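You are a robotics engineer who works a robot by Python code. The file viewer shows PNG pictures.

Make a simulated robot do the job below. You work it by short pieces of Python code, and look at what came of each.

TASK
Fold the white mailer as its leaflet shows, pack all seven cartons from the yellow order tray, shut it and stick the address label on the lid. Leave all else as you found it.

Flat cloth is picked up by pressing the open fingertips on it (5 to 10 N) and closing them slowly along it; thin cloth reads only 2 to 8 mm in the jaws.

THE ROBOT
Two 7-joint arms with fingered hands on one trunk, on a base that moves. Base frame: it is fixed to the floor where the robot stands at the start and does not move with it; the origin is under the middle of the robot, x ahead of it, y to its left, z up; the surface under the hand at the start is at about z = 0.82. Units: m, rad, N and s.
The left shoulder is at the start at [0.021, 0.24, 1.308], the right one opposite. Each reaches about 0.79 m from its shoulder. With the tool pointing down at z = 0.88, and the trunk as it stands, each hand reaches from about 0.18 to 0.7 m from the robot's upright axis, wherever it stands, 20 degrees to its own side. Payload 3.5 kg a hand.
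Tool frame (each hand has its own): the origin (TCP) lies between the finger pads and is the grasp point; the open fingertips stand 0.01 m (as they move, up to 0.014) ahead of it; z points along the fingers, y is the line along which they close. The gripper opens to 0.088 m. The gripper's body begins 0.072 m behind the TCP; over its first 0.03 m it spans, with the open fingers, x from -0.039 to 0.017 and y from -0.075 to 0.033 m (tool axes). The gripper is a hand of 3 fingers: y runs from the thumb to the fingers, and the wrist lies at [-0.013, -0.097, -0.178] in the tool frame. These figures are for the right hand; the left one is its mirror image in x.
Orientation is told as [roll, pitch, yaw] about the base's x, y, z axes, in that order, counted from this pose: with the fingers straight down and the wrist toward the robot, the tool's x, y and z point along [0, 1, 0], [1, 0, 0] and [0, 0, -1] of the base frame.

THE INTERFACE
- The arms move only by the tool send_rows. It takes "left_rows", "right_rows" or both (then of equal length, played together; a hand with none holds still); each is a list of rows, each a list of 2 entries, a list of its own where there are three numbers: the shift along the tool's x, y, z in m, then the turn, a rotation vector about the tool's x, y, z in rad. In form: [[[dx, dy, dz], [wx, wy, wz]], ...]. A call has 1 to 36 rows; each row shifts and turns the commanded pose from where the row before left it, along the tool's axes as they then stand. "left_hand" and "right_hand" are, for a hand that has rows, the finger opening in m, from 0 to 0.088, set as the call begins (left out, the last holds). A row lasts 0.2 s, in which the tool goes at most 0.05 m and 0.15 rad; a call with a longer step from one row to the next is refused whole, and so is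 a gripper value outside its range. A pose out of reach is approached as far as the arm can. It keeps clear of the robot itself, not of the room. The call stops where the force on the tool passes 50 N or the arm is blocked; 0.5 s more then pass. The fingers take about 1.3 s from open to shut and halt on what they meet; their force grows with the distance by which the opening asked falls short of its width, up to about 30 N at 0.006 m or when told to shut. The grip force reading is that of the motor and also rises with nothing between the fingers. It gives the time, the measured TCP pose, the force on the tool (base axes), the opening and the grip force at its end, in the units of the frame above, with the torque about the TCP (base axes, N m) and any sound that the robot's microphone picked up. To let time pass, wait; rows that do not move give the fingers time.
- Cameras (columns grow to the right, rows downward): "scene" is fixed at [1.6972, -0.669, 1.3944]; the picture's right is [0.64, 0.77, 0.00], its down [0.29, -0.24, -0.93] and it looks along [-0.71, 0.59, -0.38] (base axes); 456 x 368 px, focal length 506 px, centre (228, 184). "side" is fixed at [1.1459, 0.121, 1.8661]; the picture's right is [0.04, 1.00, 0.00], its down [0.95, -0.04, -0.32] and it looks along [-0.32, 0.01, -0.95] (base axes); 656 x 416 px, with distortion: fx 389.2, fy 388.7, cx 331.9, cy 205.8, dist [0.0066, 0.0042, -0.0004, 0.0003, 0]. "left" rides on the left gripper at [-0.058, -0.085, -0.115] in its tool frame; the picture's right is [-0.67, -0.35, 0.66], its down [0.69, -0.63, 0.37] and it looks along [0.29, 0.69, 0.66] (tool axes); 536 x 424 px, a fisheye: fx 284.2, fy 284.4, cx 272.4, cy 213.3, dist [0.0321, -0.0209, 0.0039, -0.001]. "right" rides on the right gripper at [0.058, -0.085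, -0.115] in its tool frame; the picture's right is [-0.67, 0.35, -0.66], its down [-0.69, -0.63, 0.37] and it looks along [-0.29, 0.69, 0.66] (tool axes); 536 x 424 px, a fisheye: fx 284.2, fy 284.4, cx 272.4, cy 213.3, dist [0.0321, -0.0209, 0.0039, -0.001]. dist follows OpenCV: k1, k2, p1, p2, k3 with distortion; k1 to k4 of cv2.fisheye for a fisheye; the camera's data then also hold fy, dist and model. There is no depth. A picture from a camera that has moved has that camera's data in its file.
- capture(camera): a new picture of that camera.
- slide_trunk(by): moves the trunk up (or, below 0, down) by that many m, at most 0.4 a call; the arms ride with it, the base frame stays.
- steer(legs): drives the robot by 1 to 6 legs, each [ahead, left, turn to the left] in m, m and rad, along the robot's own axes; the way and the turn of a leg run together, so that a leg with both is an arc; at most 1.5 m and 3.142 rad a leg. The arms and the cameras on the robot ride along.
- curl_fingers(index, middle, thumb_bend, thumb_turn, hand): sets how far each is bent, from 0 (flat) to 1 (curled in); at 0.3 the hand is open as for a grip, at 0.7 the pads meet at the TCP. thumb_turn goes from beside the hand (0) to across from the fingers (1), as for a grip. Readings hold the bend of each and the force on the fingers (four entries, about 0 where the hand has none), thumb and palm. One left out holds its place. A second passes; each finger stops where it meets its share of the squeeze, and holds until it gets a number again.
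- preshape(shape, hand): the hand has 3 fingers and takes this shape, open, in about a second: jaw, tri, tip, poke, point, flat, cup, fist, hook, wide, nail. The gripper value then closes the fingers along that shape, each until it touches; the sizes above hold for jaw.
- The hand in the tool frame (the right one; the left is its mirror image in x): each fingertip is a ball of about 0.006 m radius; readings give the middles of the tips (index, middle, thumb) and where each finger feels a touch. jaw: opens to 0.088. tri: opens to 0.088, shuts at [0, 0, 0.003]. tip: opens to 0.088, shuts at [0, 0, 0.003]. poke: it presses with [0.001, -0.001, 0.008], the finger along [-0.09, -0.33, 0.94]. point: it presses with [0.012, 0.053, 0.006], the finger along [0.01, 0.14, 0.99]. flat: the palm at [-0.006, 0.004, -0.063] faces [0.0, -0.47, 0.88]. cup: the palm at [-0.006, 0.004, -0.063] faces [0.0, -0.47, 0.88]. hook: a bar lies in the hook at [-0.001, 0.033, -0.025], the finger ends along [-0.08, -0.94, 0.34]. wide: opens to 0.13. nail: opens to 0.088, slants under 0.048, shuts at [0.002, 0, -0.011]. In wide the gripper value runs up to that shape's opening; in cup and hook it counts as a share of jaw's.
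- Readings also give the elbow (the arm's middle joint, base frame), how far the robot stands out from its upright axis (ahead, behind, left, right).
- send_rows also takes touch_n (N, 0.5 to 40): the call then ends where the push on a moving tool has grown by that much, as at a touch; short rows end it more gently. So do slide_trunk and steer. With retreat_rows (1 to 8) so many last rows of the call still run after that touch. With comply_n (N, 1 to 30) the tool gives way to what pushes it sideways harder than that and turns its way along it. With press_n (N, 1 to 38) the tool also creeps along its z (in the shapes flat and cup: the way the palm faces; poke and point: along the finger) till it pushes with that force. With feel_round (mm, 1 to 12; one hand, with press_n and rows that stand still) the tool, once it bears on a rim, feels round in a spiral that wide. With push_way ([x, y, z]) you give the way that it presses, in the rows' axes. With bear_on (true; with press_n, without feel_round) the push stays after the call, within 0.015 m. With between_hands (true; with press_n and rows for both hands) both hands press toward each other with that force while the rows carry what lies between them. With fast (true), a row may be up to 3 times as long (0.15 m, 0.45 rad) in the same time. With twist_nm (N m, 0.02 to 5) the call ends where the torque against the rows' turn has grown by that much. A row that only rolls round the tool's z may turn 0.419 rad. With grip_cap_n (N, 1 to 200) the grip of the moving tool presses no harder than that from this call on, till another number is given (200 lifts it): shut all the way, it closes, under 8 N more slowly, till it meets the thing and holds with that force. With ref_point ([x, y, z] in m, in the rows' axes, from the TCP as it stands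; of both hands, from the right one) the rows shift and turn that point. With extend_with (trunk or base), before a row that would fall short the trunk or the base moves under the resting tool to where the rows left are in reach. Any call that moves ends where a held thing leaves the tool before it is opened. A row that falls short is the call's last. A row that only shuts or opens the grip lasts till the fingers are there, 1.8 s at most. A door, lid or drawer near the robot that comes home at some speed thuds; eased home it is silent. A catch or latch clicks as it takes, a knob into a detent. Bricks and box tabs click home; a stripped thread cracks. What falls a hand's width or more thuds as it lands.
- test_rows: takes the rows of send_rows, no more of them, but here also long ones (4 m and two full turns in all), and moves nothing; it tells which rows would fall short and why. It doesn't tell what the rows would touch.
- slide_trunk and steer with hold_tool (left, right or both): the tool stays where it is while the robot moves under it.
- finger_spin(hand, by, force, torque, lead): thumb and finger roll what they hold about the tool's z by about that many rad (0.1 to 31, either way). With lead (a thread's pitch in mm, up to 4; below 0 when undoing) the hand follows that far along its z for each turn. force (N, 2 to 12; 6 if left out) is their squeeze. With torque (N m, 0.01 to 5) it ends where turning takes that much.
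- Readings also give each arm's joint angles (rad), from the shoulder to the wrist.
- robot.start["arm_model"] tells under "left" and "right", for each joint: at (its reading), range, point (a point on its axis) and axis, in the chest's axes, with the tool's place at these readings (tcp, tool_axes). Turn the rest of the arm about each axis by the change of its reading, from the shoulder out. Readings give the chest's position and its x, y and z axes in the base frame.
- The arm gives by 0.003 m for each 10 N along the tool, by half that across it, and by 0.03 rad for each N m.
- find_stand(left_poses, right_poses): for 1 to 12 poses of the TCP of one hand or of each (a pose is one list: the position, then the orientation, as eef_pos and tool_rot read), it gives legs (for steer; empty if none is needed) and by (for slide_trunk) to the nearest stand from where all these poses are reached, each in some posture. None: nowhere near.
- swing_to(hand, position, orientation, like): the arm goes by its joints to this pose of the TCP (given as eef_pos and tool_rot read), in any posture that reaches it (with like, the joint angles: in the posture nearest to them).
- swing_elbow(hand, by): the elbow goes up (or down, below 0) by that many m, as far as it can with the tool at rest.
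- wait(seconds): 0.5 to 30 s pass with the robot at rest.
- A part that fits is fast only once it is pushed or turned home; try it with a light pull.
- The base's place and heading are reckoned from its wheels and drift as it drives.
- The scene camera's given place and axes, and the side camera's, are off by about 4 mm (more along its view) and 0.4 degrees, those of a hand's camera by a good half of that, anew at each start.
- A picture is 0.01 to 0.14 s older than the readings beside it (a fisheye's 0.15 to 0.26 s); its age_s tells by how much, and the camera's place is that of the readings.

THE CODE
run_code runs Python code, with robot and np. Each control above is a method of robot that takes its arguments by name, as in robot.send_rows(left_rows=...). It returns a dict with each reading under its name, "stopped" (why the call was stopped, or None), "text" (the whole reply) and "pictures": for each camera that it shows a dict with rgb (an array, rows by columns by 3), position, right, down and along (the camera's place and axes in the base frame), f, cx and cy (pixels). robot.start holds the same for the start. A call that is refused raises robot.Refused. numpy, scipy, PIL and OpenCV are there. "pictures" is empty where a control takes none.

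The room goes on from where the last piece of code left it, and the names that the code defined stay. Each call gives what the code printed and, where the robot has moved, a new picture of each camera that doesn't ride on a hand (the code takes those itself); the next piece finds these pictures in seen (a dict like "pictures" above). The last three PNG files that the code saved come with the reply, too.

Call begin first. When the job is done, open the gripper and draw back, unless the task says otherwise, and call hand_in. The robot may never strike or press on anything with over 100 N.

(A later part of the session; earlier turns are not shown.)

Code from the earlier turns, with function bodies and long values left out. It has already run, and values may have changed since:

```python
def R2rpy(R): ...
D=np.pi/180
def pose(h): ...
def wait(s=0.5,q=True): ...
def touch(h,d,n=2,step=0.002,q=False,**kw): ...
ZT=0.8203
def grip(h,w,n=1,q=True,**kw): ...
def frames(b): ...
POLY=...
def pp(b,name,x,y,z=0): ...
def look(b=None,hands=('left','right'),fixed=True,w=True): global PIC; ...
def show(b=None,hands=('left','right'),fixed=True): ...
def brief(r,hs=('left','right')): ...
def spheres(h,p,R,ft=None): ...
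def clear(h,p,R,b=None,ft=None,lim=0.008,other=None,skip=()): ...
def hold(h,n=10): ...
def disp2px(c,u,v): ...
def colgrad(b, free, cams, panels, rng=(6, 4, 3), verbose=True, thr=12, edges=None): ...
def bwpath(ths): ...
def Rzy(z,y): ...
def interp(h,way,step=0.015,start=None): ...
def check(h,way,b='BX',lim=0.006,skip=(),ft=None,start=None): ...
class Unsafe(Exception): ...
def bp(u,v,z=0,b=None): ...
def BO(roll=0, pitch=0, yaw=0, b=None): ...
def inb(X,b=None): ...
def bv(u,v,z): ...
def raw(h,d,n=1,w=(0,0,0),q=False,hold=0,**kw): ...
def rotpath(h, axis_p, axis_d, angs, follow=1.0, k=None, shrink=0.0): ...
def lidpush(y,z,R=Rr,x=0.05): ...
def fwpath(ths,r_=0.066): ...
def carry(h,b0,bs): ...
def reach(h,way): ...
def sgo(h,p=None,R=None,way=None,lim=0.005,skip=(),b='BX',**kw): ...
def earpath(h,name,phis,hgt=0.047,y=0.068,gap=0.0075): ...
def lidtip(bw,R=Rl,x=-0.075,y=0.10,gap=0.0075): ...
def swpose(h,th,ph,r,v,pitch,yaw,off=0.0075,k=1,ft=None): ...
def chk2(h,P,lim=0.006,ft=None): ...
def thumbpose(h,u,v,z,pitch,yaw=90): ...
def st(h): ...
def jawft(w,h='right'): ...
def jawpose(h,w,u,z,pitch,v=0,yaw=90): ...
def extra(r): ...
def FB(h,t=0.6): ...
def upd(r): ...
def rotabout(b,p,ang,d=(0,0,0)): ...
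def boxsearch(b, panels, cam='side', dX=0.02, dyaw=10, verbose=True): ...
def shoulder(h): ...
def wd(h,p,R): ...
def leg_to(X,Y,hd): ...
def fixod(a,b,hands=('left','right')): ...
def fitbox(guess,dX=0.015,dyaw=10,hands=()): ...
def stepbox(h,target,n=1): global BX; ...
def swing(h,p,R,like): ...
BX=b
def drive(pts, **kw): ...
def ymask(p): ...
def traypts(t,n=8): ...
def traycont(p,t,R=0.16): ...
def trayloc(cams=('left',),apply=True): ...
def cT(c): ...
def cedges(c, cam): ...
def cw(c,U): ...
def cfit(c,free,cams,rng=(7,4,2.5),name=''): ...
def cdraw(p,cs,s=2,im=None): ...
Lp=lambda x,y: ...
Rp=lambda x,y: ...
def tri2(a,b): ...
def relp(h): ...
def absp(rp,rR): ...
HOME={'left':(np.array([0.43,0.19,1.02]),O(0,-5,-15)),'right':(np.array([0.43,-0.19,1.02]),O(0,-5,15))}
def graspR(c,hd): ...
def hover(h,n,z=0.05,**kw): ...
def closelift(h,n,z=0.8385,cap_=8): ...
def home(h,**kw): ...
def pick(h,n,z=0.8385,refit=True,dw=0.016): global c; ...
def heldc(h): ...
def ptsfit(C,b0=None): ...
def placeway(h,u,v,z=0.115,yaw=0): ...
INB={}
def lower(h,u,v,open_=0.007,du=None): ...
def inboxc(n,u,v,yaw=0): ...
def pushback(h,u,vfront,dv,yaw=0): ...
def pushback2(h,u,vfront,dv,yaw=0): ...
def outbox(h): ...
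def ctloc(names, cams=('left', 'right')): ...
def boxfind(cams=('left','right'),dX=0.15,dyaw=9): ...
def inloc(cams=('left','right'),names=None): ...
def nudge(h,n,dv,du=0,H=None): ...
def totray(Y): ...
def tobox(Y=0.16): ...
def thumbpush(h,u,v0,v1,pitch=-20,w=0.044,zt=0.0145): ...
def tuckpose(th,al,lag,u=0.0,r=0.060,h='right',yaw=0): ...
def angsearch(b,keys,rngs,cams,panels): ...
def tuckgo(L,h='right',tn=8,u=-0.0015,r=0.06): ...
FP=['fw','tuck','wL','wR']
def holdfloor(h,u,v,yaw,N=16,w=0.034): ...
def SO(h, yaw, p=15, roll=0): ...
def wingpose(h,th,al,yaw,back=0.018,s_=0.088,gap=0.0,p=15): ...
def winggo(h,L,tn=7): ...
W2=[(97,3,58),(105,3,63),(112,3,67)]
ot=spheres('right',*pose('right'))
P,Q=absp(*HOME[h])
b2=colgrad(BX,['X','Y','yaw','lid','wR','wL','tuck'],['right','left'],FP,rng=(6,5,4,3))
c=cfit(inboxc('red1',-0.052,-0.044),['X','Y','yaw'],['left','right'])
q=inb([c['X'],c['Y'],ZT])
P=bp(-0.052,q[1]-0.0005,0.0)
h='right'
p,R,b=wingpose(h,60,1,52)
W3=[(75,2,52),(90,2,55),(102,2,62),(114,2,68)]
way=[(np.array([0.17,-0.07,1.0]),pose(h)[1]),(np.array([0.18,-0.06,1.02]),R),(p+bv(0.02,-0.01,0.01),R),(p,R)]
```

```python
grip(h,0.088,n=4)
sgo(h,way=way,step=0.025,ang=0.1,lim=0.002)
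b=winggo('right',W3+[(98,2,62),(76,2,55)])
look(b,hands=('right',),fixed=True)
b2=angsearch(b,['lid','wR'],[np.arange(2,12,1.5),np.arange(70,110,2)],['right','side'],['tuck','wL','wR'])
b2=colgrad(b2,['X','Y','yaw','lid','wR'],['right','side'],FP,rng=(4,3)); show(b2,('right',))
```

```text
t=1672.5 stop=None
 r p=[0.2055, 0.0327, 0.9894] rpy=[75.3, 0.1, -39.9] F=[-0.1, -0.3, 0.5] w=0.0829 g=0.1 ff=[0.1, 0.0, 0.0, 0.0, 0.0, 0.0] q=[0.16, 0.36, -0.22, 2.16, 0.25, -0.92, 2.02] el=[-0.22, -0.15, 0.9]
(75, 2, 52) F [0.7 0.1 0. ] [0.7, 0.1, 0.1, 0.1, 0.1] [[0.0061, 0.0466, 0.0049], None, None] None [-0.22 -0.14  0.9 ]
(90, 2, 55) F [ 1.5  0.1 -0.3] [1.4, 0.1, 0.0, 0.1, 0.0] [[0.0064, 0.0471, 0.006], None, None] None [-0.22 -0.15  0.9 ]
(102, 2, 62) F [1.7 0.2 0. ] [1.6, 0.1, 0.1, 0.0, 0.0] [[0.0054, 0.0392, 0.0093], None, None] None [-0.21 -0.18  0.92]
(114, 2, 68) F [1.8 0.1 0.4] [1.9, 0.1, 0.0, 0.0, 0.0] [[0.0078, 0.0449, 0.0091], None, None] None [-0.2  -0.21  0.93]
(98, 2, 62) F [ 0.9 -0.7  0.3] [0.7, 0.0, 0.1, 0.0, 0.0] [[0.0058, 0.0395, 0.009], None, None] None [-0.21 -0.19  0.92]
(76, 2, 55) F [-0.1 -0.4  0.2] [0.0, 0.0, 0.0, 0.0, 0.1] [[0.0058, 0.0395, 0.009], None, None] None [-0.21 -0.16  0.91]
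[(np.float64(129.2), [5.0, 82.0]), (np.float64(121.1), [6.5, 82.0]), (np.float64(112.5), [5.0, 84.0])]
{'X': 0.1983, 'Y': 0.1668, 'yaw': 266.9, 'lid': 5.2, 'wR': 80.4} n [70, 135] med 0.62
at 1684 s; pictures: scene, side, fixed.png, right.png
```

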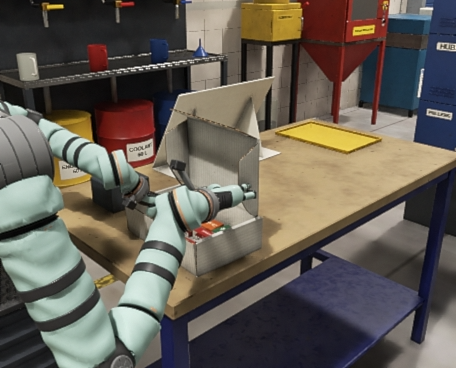

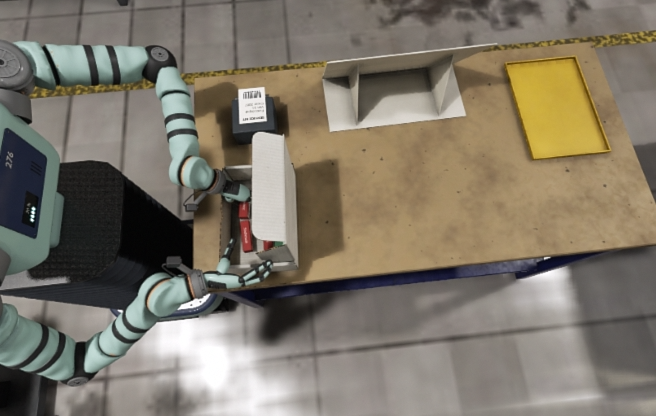

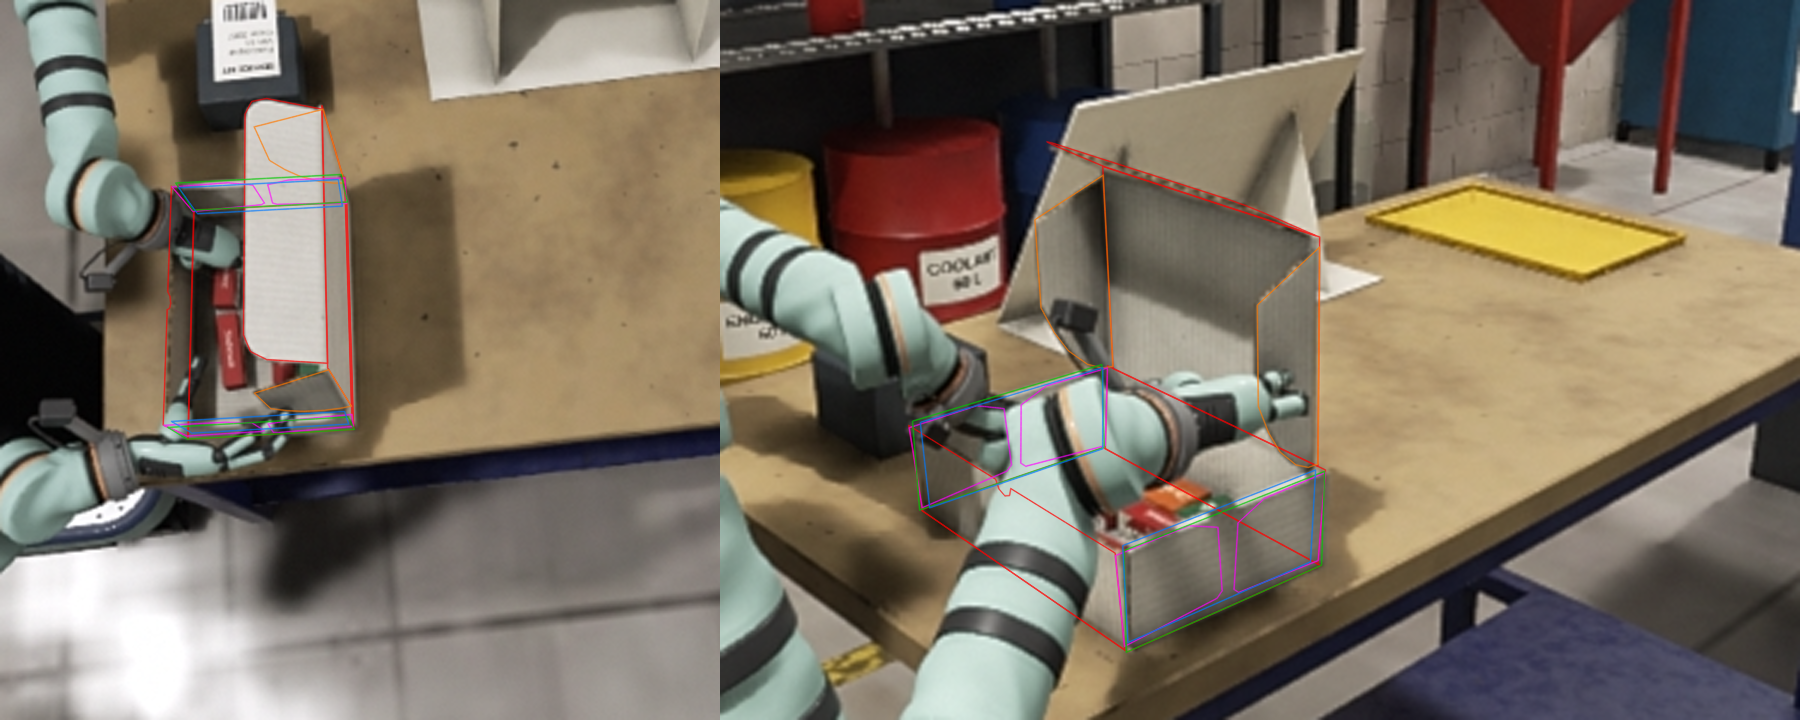

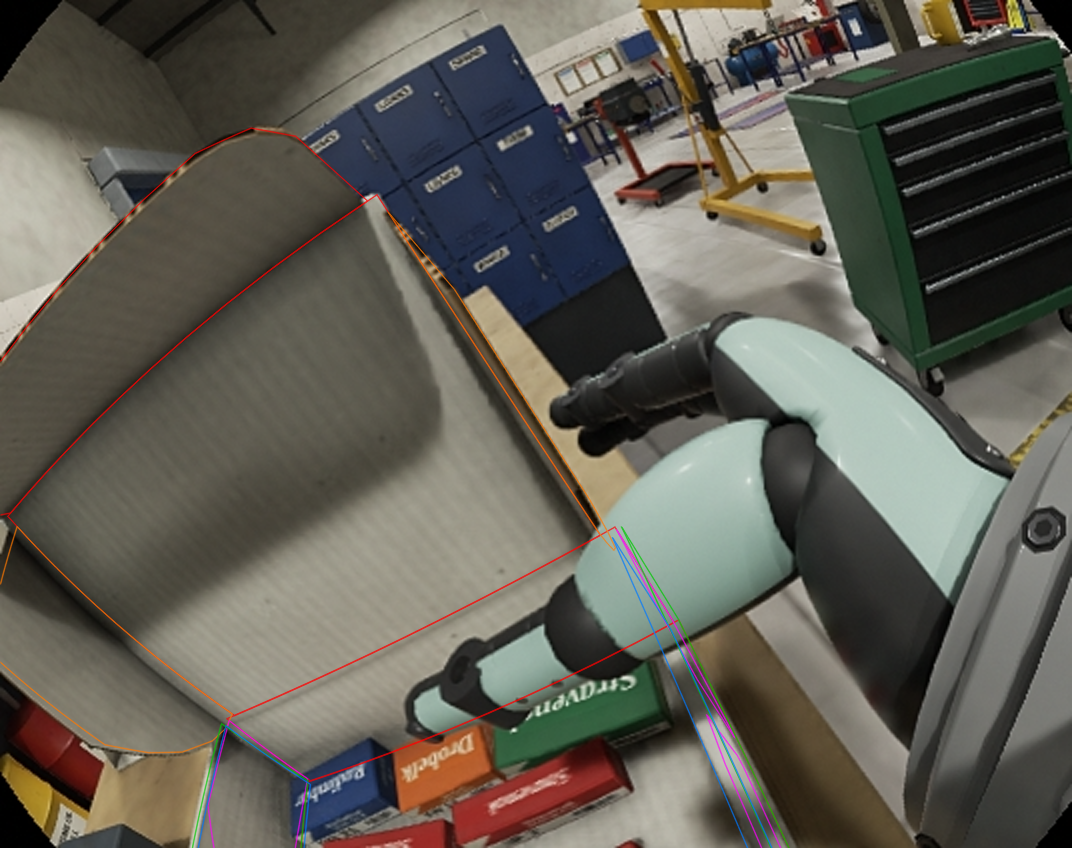

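```python
b=winggo('right',[(100,2,62),(114,2,68),(125,2,73),(106,2,65),(80,2,56)])
look(b,hands=('right',),fixed=True)
b2=angsearch(b2,['lid','wR'],[np.arange(2,12,1.5),np.arange(76,110,2)],['right','side'],['tuck','wL','wR'])
b2=colgrad(b2,['X','Y','yaw','lid','wR'],['right','side'],FP,rng=(4,3)); show(b2,('right',))
```

```text
(100, 2, 62) F [ 0.9  0.4 -0.3] [0.6, 0.0, 0.0, 0.0, 0.0] [[0.0056, 0.0485, 0.0058], None, None] None [-0.21 -0.19  0.92]
(114, 2, 68) F [ 1.8 -0.1 -0. ] [1.6, 0.0, 0.0, 0.0, 0.1] [[0.0066, 0.0501, 0.0071], None, None] None [-0.2  -0.21  0.93]
(125, 2, 73) F [ 1.4 -1.2  0.6] [1.2, 0.2, 0.1, 0.1, 0.0] [[0.0077, 0.0551, 0.006], [-0.0063, 0.052, 0.0103], None] None [-0.18 -0.23  0.95]
(106, 2, 65) F [ 1.1  0.3 -0.1] [1.0, 0.1, 0.0, 0.1, 0.0] [[0.0063, 0.046, 0.0073], None, None] None [-0.2  -0.2   0.93]
(80, 2, 56) F [ 0.1 -0.2  0.3] [0.1, 0.0, 0.0, 0.1, 0.1] [[0.0063, 0.046, 0.0073], None, None] None [-0.22 -0.17  0.91]
[(np.float64(159.0), [5.0, 88.0]), (np.float64(151.4), [3.5, 88.0]), (np.float64(146.6), [5.0, 90.0])]
{'X': 0.1986, 'Y': 0.166, 'yaw': 267.3, 'lid': 4.9, 'wR': 88.9} n [83, 129] med 0.53
at 1694 s; pictures: scene, side, fixed.png, right.png
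```

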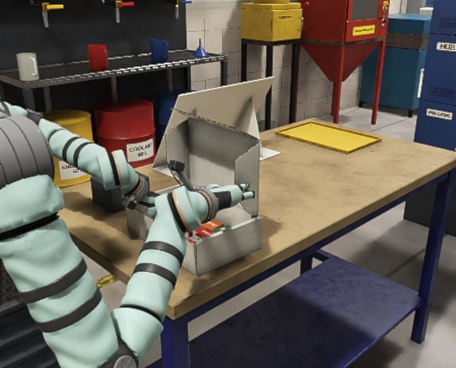

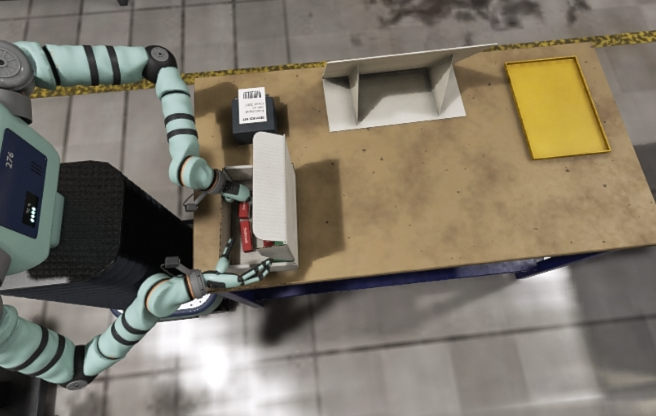

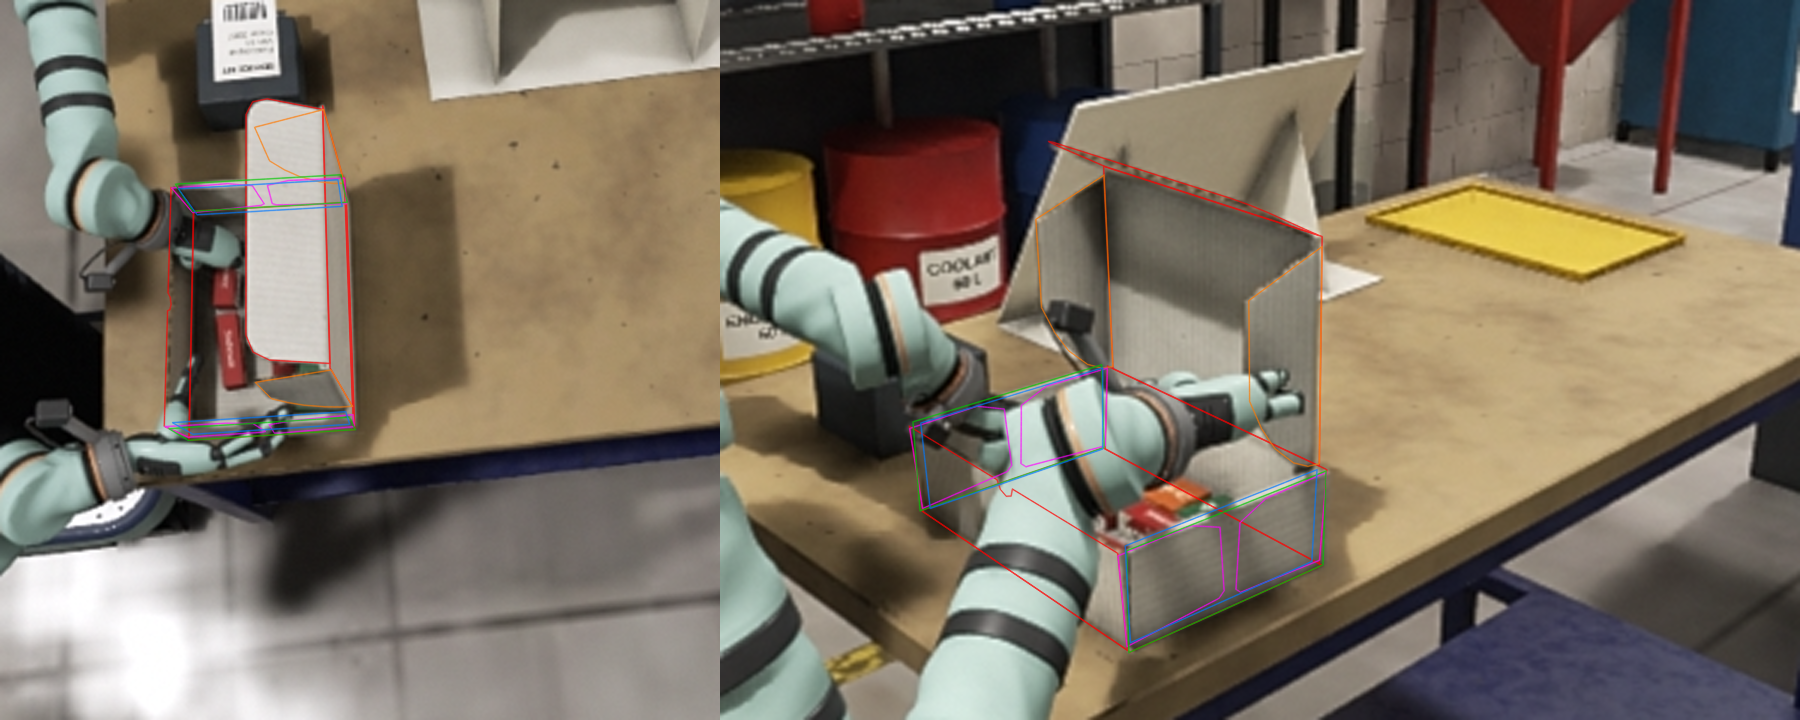

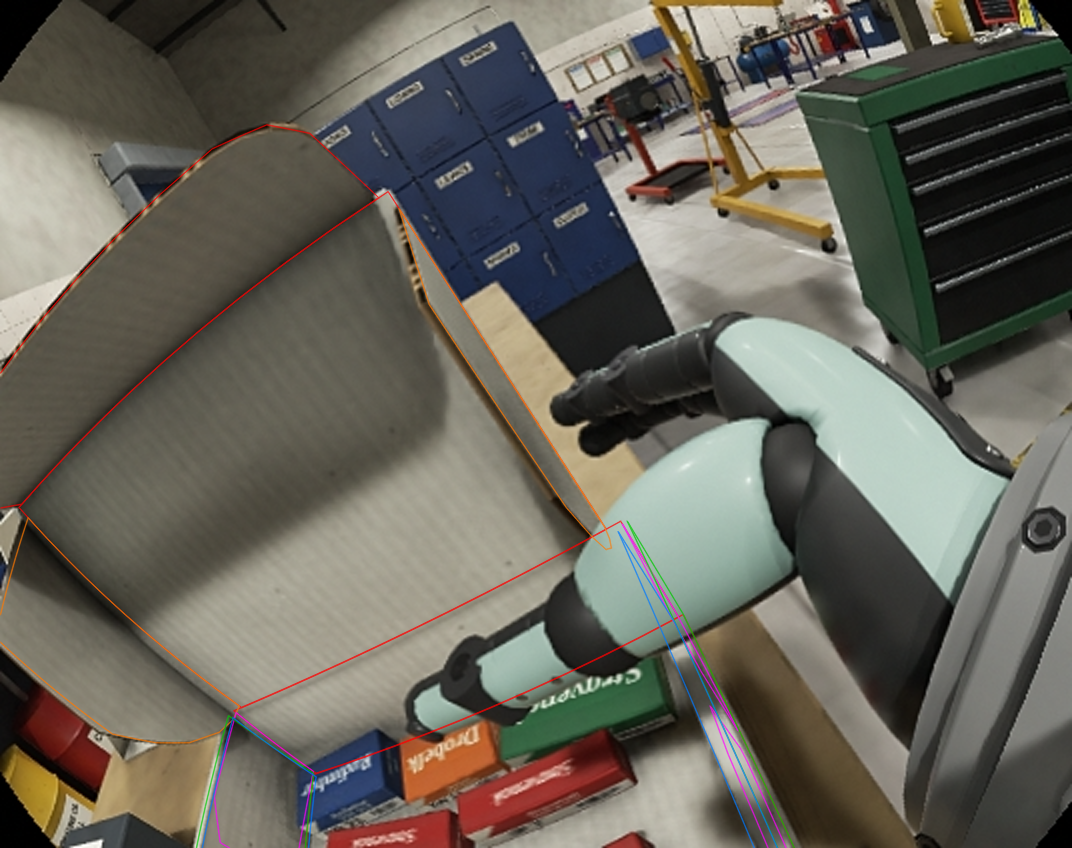

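```python
b=winggo('right',[(108,2,65),(122,2,72),(128.5,2,74),(108,2,65),(80,2,56)])
BX['wR']=92
h='right'; p,R=pose(h); sgo(h,way=[(p+bv(0.03,-0.02,0.02),R),(np.array([0.17,-0.07,1.03]),R)],step=0.02,lim=-0.002,q=True)
raw('left',[0,0,0.012],n=4,q=True); raw('left',[0,0,0.03],n=3,q=True); raw('left',[0,0,0.08],n=4,q=True)
p,R=pose('left'); P,Q=absp(*HOME['left']); sgo('left',way=[(p+bv(0,-0.03,0.02),R),(P+[0,-0.03,0],Q)],step=0.03,ang=0.1,q=True)
P,Q=absp(*HOME[h]); grip(h,0.03,n=3)
way=[(np.array([0.16,-0.07,1.0]),Q),(P+[0.0,0.0,0.0],Q)]
sgo(h,way=way,step=0.03,ang=0.08)
look(BX,fixed=True)
b2=colgrad(BX,['X','Y','yaw','lid','wR','wL','tuck'],['right','left'],FP,rng=(6,5,4,3)); show(b2)
BX.update({k:b2[k] for k in ['X','Y','yaw','lid','wR','wL','tuck']})
for n,yw in [('red1',0),('red4',5),('blue',7),('green',-4)]:
    c=cfit(inboxc(n,*INB[n],yw),['X','Y','yaw'],['left','right'],name=n); print(inb([c['X'],c['Y'],ZT]),c['yaw']-BX['yaw'])
```

```text
(108, 2, 65) F [1.1 0.2 0. ] [1.0, 0.1, 0.0, 0.1, 0.1] [[0.0062, 0.049, 0.0073], None, None] None [-0.2  -0.2   0.92]
(122, 2, 72) F [ 2.  -0.1  0.4] [1.8, 0.0, 0.0, 0.1, 0.1] [[0.0077, 0.0508, 0.0078], None, None] None [-0.18 -0.23  0.95]
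(128.5, 2, 74) F [ 0.7 -1.3  0.2] [1.4, 0.0, 0.1, 0.0, 0.0] [[0.0077, 0.0565, 0.0046], None, None] None [-0.17 -0.24  0.96]
(108, 2, 65) F [ 0.6 -0.3 -0.3] [0.8, 0.1, 0.1, 0.0, 0.0] [[0.0064, 0.0482, 0.0066], None, None] None [-0.2  -0.2   0.93]
(80, 2, 56) F [0.  0.  0.1] [0.2, 0.0, 0.1, 0.0, 0.0] [[0.0064, 0.0482, 0.0066], None, None] None [-0.22 -0.16  0.9 ]
t=1717.5 stop=None
 r p=[0.1214, -0.0027, 1.02] rpy=[0.1, -5.1, 16.2] F=[-0.2, 0.4, 0.4] w=0.0307 g=0.0 ff=[0.0, 0.0, 0.0, 0.0, 0.0, 0.1] q=[0.89, 1.28, -0.69, 2.4, 1.36, -1.56, 1.5] el=[-0.09, -0.31, 1.15]
{'X': 0.1994, 'Y': 0.1657, 'yaw': 267.8, 'lid': 4.1, 'wR': 93.8, 'wL': 92.0, 'tuck': 60.7} n [111, 96] med 0.62
red1 {'X': 0.153, 'Y': 0.2202, 'yaw': 265.7} [46, 62] 0.55
[-0.0527 -0.0485  0.    ] -2.0379450887156167
red4 {'X': 0.1552, 'Y': 0.125, 'yaw': 274.3} [56, 53] 0.39
[ 0.0423 -0.0426  0.    ] 6.5499837230761955
blue {'X': 0.2495, 'Y': 0.2399, 'yaw': 276.1} [48, 40] 0.45
[-0.0761  0.0472  0.    ] 8.308526424534875
green {'X': 0.2531, 'Y': 0.0916, 'yaw': 261.9} [53, 58] 0.54
[0.0719 0.0565 0.    ] -5.846508131744542
at 1718 s; pictures: scene, side, fixed.png, left.png, right.png
```

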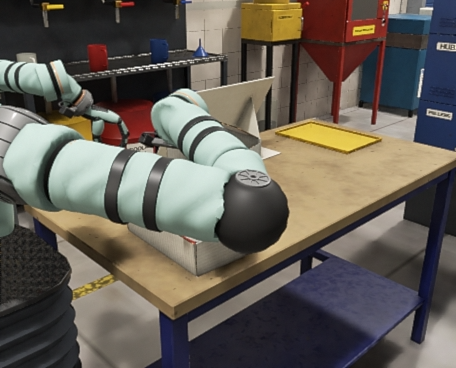

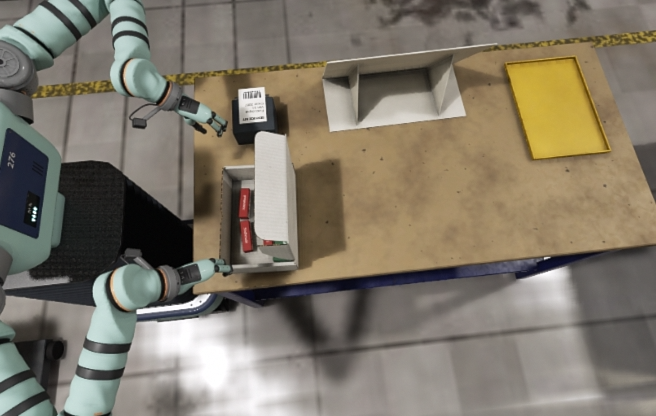

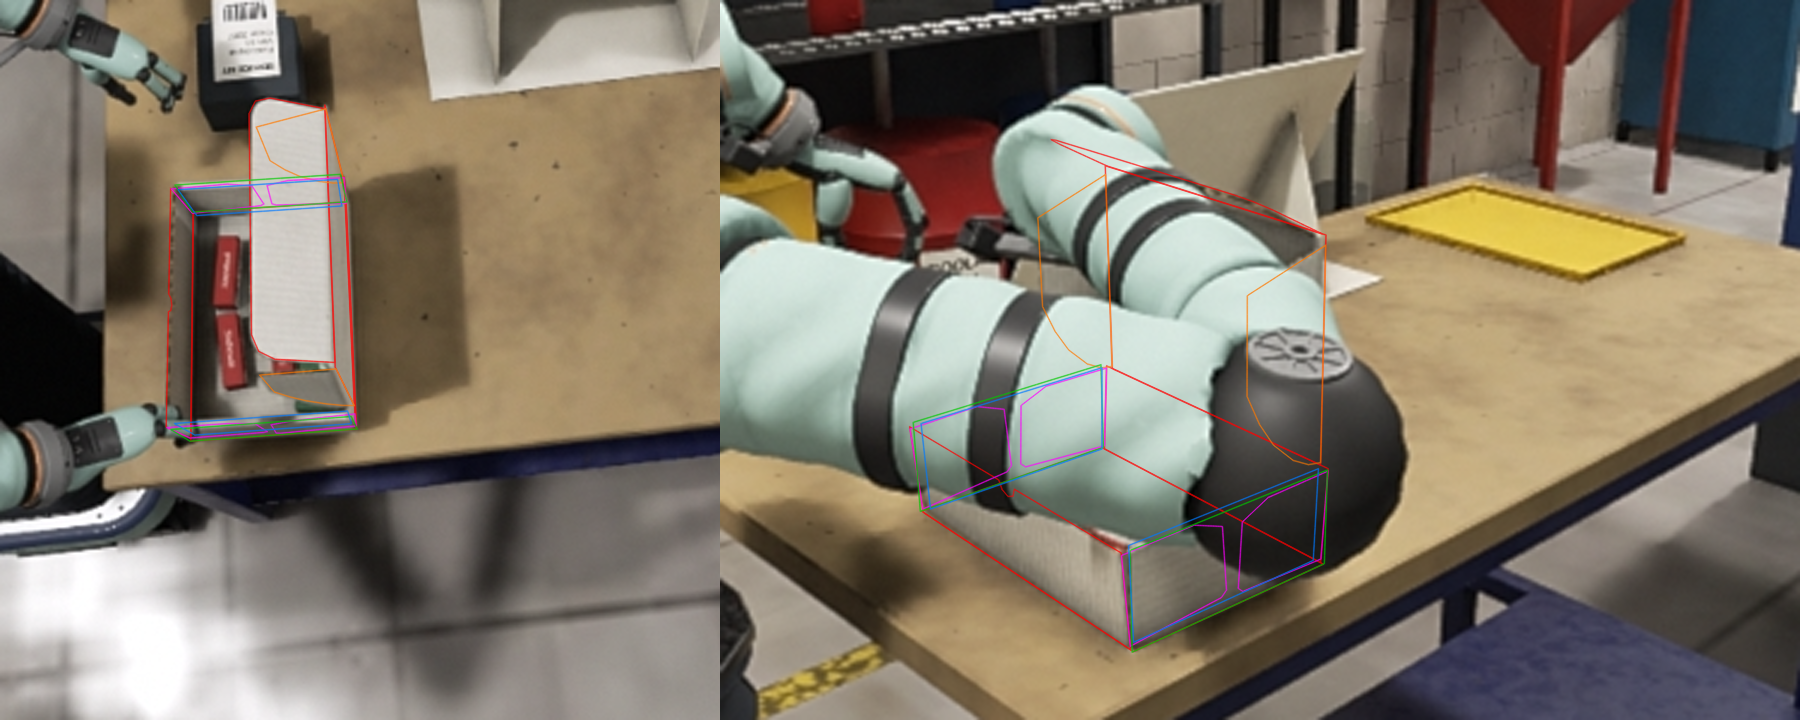

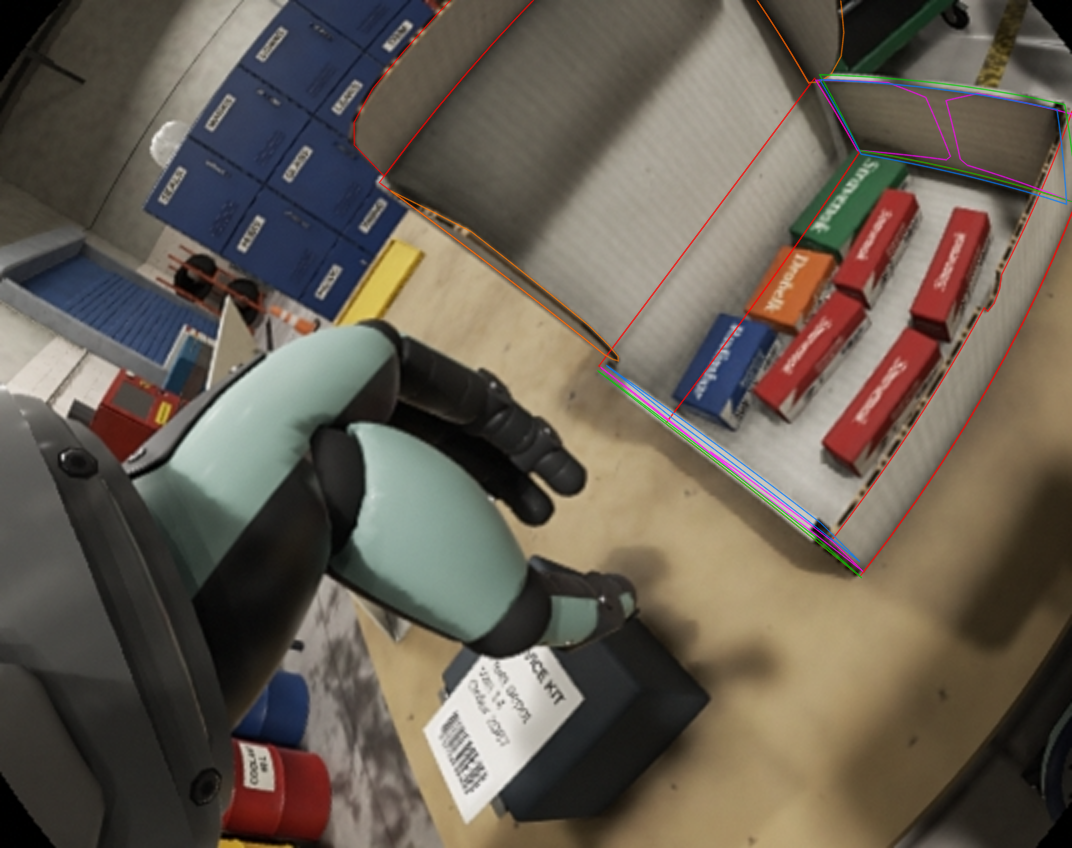

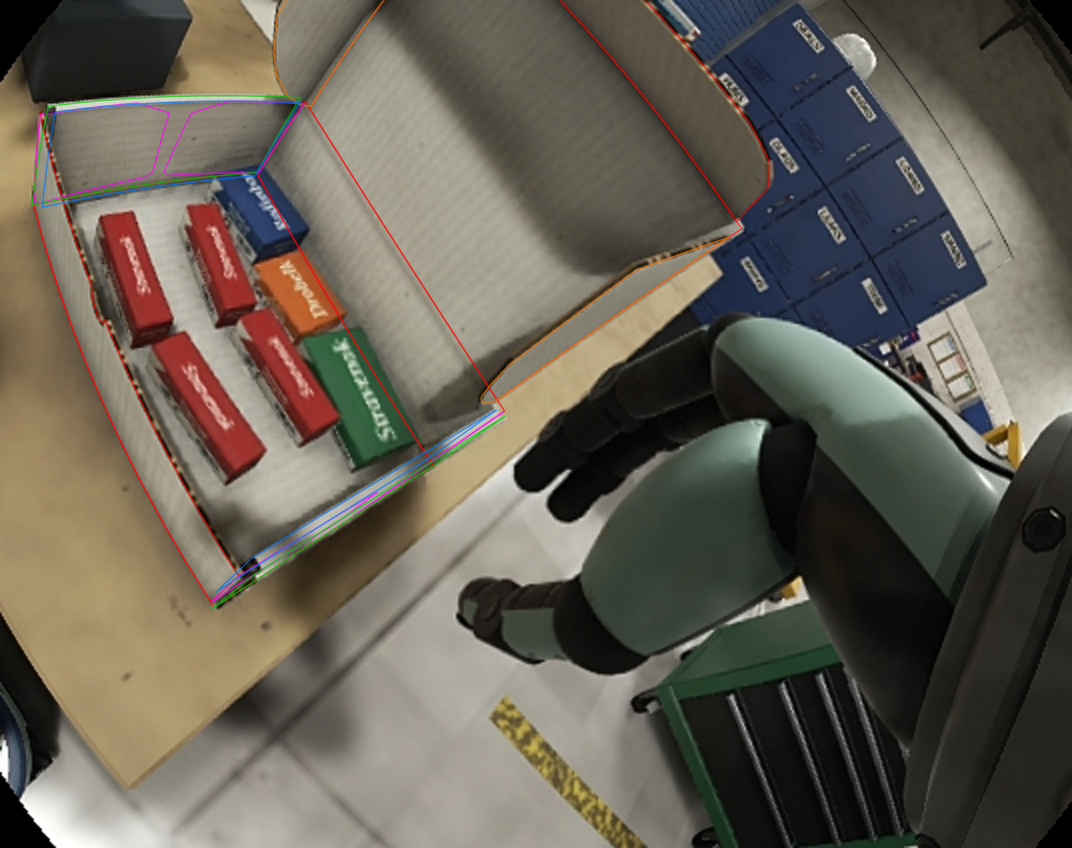

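```python
drive([(-0.315,0.11,0)])
look(BX,fixed=False)
b=colgrad(BX,['X','Y','yaw'],['left','right'],FP,rng=(7,5,4,3)); fixod(BX,b)
FTL=jawft(0.082,'left'); FTR=jawft(0.082,'right')
def closepose(al,th,r,pitch,u=0.075,yaw=-15,gap=0.0):
    b=dict(BX,lid=al+(90-BX['bw']),tuck=th); F=frames(b)['tuck']
    T=(F@np.array([u,r,-0.0015-0.0075-gap,1]))[:3]; R=BO(0,pitch,yaw)
    return T-R@np.array(FTL[2]),R,b
CP=[(0.6,61,0.054,-20),(10,64,0.053,-22),(20,68,0.052,-26),(32,73,0.051,-31),(42,76,0.050,-36),(51,78,0.049,-40),(55,88,0.047,-45),(60,98,0.045,-50),(66,100,0.044,-52),(72,100,0.044,-53)]
def backpose(dv=0.0,z=0.055,u=0.085,yaw=55,pitch=-12):
    R=BO(0,pitch,yaw); T=bp(u,0.092+0.0015+z*np.tan((90-BX['bw'])*D)+0.008+dv,z)
    return T-R@np.array(FTR[0]),R
pb,Rb=backpose(); ot=spheres('right',pb,Rb,FTR); print('back',inb(pb),wd('right',pb,Rb))
for a in CP:
    p,R,b=closepose(*a); print(a,inb(p),wd('left',p,R),clear('left',p,R,b,FTL,0.006,ot,()),'| R',clear('right',pb,Rb,b,FTR,0.008,None,()) if a[0]>40 else '', 'tip',inb(pp(b,'tuck',0,0.074,-0.0015))[1:])
print('fw top',inb(pp(BX,'fw',0.05,0.078,0.0015)))
p,R,b=closepose(*CP[0],gap=0.02)
way=[(np.array([0.10,0.25,1.17]),R),(p+[0,0,0.03],R),(p,R)]
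print(check('left',way,ft=FTL),reach('left',way+[closepose(*a)[:2] for a in CP]))
print(reach('right',[(pb+[0,-0.05,0.08],Rb),(pb,Rb)]))
```

```text
t=1720 base [-0.318  0.113] 0.0 None []
{'X': 0.2007, 'Y': 0.1664, 'yaw': 267.9} n [108, 98] med 0.89
base [-0.319   0.1136 -0.0018]
back [0.126  0.0823 0.0482] 0.549
(0.6, 61, 0.054, -20) [0.0863 0.094  0.311 ] 0.517 {'thmT/tuck': 2} | R  tip [0.0305 0.2954]
(10, 64, 0.053, -22) [0.0862 0.0588 0.2995] 0.479 {'thmT/tuck': 2} | R  tip [-0.0051  0.278 ]
(20, 68, 0.052, -26) [0.0858 0.0239 0.2819] 0.436 {'thmT/tuck': 2} | R  tip [-0.0385  0.2521]
(32, 73, 0.051, -31) [ 0.0852 -0.0118  0.2537] 0.394 {'thmT/tuck': 2} | R  tip [-0.0702  0.2139]
(42, 76, 0.05, -36) [ 0.0846 -0.036   0.2272] 0.369 {'thmT/tuck': 2} | R {'palm2/lid': -1, 'palm2/wR': -1, 'kn/lid': 2, 'kn/wR': 8, 'thb/lid': 5, 'thb/wR': 3, 'thb/eBR': 8, 'thb/sR': 4, 'thb/iR': 8, 'idx/lid': 0, 'idx/bw': -1, 'idxT/bw': 2} tip [-0.0894  0.1793]
(51, 78, 0.049, -40) [ 0.084  -0.0528  0.2009] 0.357 {'thmT/tuck': 2} | R {'palm2/lid': 5, 'palm2/wR': 5, 'kn/lid': 7, 'thb/lid': 3, 'thb/wR': 3, 'thb/eBR': 8, 'thb/sR': 4, 'thb/iR': 8, 'idx/bw': -1, 'idx/lid': 0, 'idxT/bw': 2} tip [-0.1012  0.1469]
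(55, 88, 0.047, -45) [ 0.0832 -0.055   0.1855] 0.36 {'thmT/tuck': 1} | R {'palm2/lid': 7, 'palm2/wR': 7, 'thb/lid': 3, 'thb/wR': 3, 'thb/eBR': 8, 'thb/sR': 4, 'thb/iR': 8, 'idx/bw': -1, 'idx/lid': 0, 'idxT/bw': 2} tip [-0.096   0.1241]
(60, 98, 0.045, -50) [ 0.0824 -0.0562  0.1687] 0.368 {'thmT/tuck': 1} | R {'thb/lid': 3, 'thb/wR': 3, 'thb/eBR': 8, 'thb/sR': 4, 'thb/iR': 8, 'idx/bw': -1, 'idx/lid': 0, 'idxT/bw': 2} tip [-0.0878  0.1011]
(66, 100, 0.044, -52) [ 0.0821 -0.0602  0.1508] 0.375 {'thmT/tuck': 1} | R {'thb/lid': 4, 'thb/wR': 4, 'thb/eBR': 8, 'thb/sR': 4, 'thb/iR': 8, 'idx/bw': -1, 'idx/lid': 0, 'idxT/bw': 2} tip [-0.0865  0.0809]
(72, 100, 0.044, -53) [ 0.0819 -0.0633  0.1319] 0.384 {'thmT/tuck': 1} | R {'thb/lid': 5, 'thb/wR': 5, 'thb/eBR': 8, 'thb/sR': 4, 'thb/iR': 8, 'idx/bw': -1, 'idx/lid': 0, 'idxT/bw': 2} tip [-0.0857  0.0617]
fw top [-0.05   -0.0966  0.0794]
{} None
None
at 1720 s; pictures: scene, side, left.png, right.png
```

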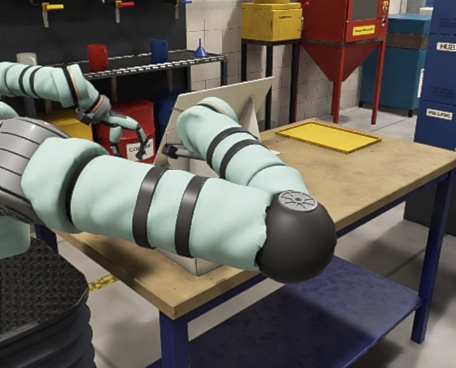

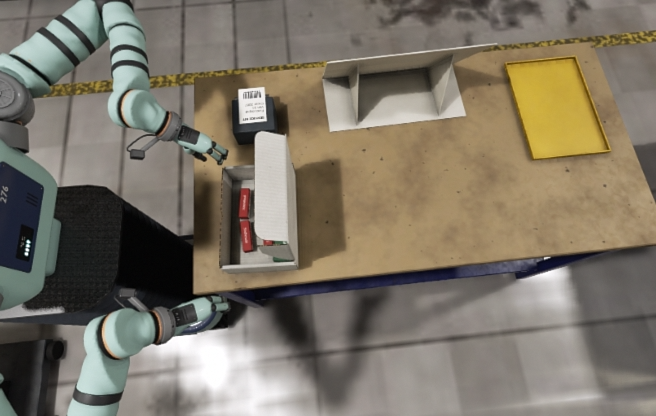

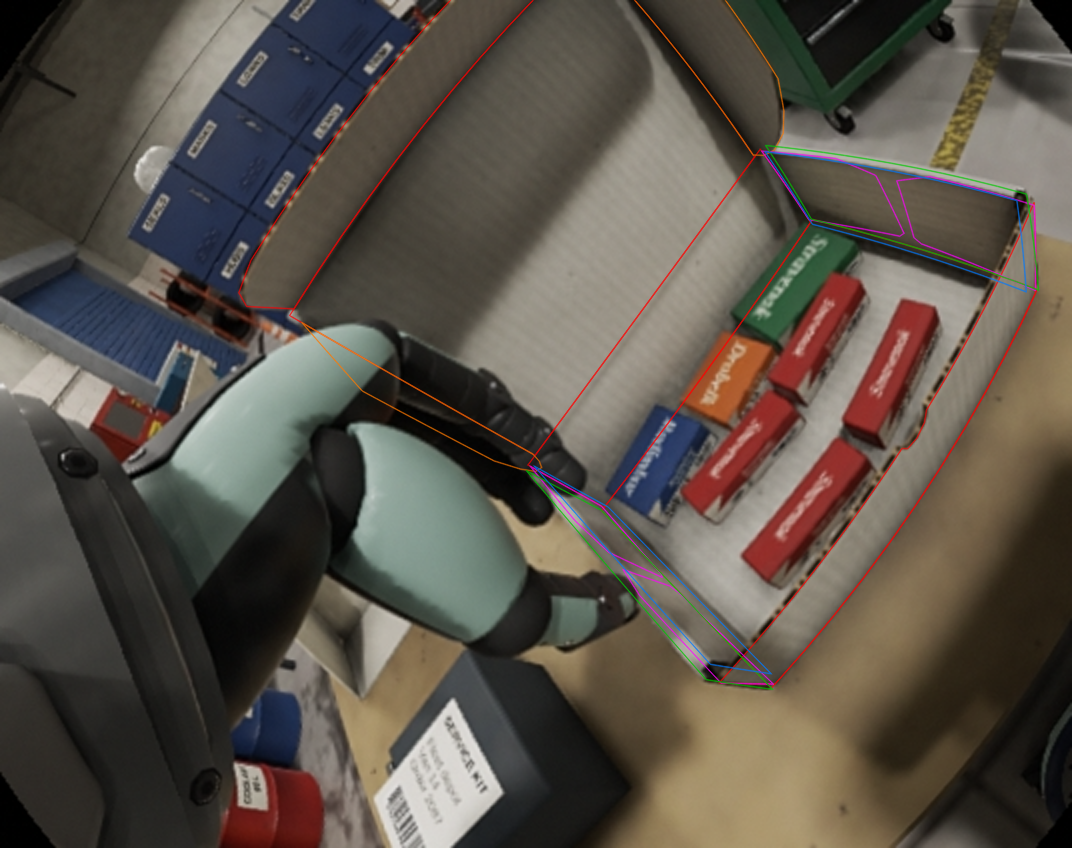

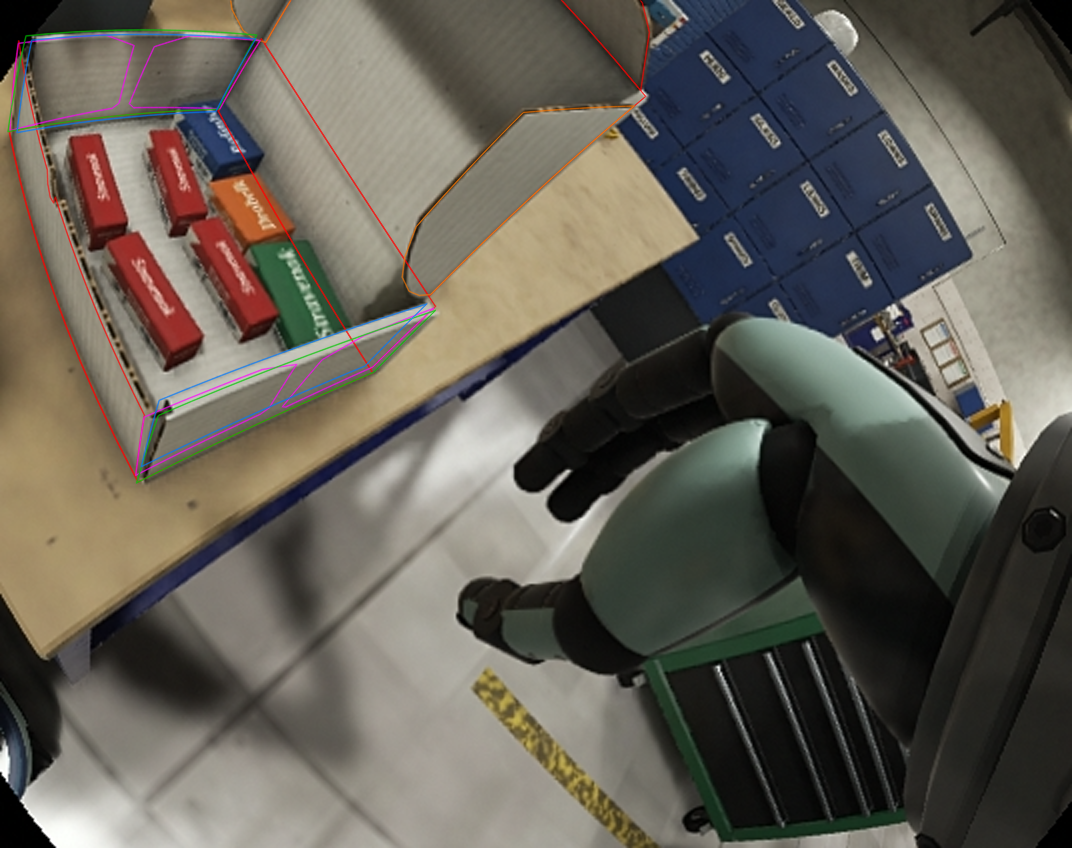

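```python
import inspect
look(BX)
brief(wait(0.5))
print([ (np.round(p,3).tolist(), np.round(R2rpy(R)/D).tolist()) for p,R in [w[:2] for w in way]])
print(CP)
print(POLY)
```

```text
t=1721.4 stop=None
 l p=[0.113, 0.2693, 1.0184] rpy=[0.1, -4.9, -14.8] F=[-0.2, 0.4, -0.3] w=0.0261 g=0.1 ff=[0.0, 0.0, 0.0, 0.0, 0.1, 0.0] q=[1.14, 1.23, -0.96, 2.4, 1.33, -1.59, 1.68] el=[-0.07, 0.59, 1.18]
 r p=[0.1135, -0.0787, 1.0212] rpy=[0.2, -5.2, 15.1] F=[-0.5, -0.2, -0.1] w=0.0307 g=0.1 ff=[0.1, 0.1, 0.0, 0.0, 0.0, 0.0] q=[0.89, 1.28, -0.69, 2.4, 1.36, -1.56, 1.5] el=[-0.11, -0.39, 1.15]
[([0.1, 0.25, 1.17], [0.0, -20.0, -17.0]), ([0.3, 0.075, 1.179], [0.0, -20.0, -17.0]), ([0.3, 0.075, 1.149], [0.0, -20.0, -17.0])]
[(0.6, 61, 0.054, -20), (10, 64, 0.053, -22), (20, 68, 0.052, -26), (32, 73, 0.051, -31), (42, 76, 0.05, -36), (51, 78, 0.049, -40), (55, 88, 0.047, -45), (60, 98, 0.045, -50), (66, 100, 0.044, -52), (72, 100, 0.044, -53)]
{'base': [(-0.138, -0.092), (0.138, -0.092), (0.138, 0.092), (-0.138, 0.092)], 'fw': [(-0.135, 0), (0.135, 0), (0.135, 0.078), (0.01, 0.078), (0.007, 0.071), (0, 0.068), (-0.007, 0.071), (-0.01, 0.078), (-0.135, 0.078)], 'bw': [(-0.135, 0), (0.135, 0), (0.135, 0.078), (-0.135, 0.078)], 'lid': [(-0.127, 0), (0.127, 0), (0.127, 0.1795), (-0.127, 0.1795)], 'tuck': [(-0.123, 0), (0.123, 0), (0.123, 0.054), (0.117, 0.068), (0.103, 0.074), (-0.103, 0.074), (-0.117, 0.068), (-0.123, 0.054)], 'wR': [(-0.002, 0), (-0.004, 0.012), (-0.012, 0.027), (-0.03, 0.046), (-0.05, 0.059), (-0.075, 0.0705), (-0.15, 0.0705), (-0.172, 0)], 'eBR': [(-0.003, 0), (-0.003, 0.083), (-0.007, 0.088), (-0.06, 0.088), (-0.072, 0.063), (-0.076, 0)], 'eFR': [(0.003, 0), (0.003, 0.083), (0.007, 0.088), (0.06, 0.088), (0.072, 0.063), (0.076, 0)], 'sR': [(-0.093, 0), (0.093, 0), (0.093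, 0.079), (-0.093, 0.079)], 'iR': [(-0.0895, 0), (0.0895, 0), (0.087, 0.0765), (-0.087, 0.0765)], 'wL': [(0.002, 0), (0.004, 0.012), (0.012, 0.027), (0.03, 0.046), (0.05, 0.059), (0.075, 0.0705), (0.15, 0.0705), (0.172, 0)], 'eBL': [(0.003, 0), (0.003, 0.083), (0.007, 0.088), (0.06, 0.088), (0.072, 0.063), (0.076, 0)], 'eFL': [(-0.003, 0), (-0.003, 0.083), (-0.007, 0.088), (-0.06, 0.088), (-0.072, 0.063), (-0.076, 0)], 'sL': [(-0.093, 0), (0.093, 0), (0.093, 0.079), (-0.093, 0.079)], 'iL': [(-0.0895, 0), (0.0895, 0), (0.087, 0.0765), (-0.087, 0.0765)]}
at 1721 s; pictures: scene, side, fixed.png, left.png, right.png
```

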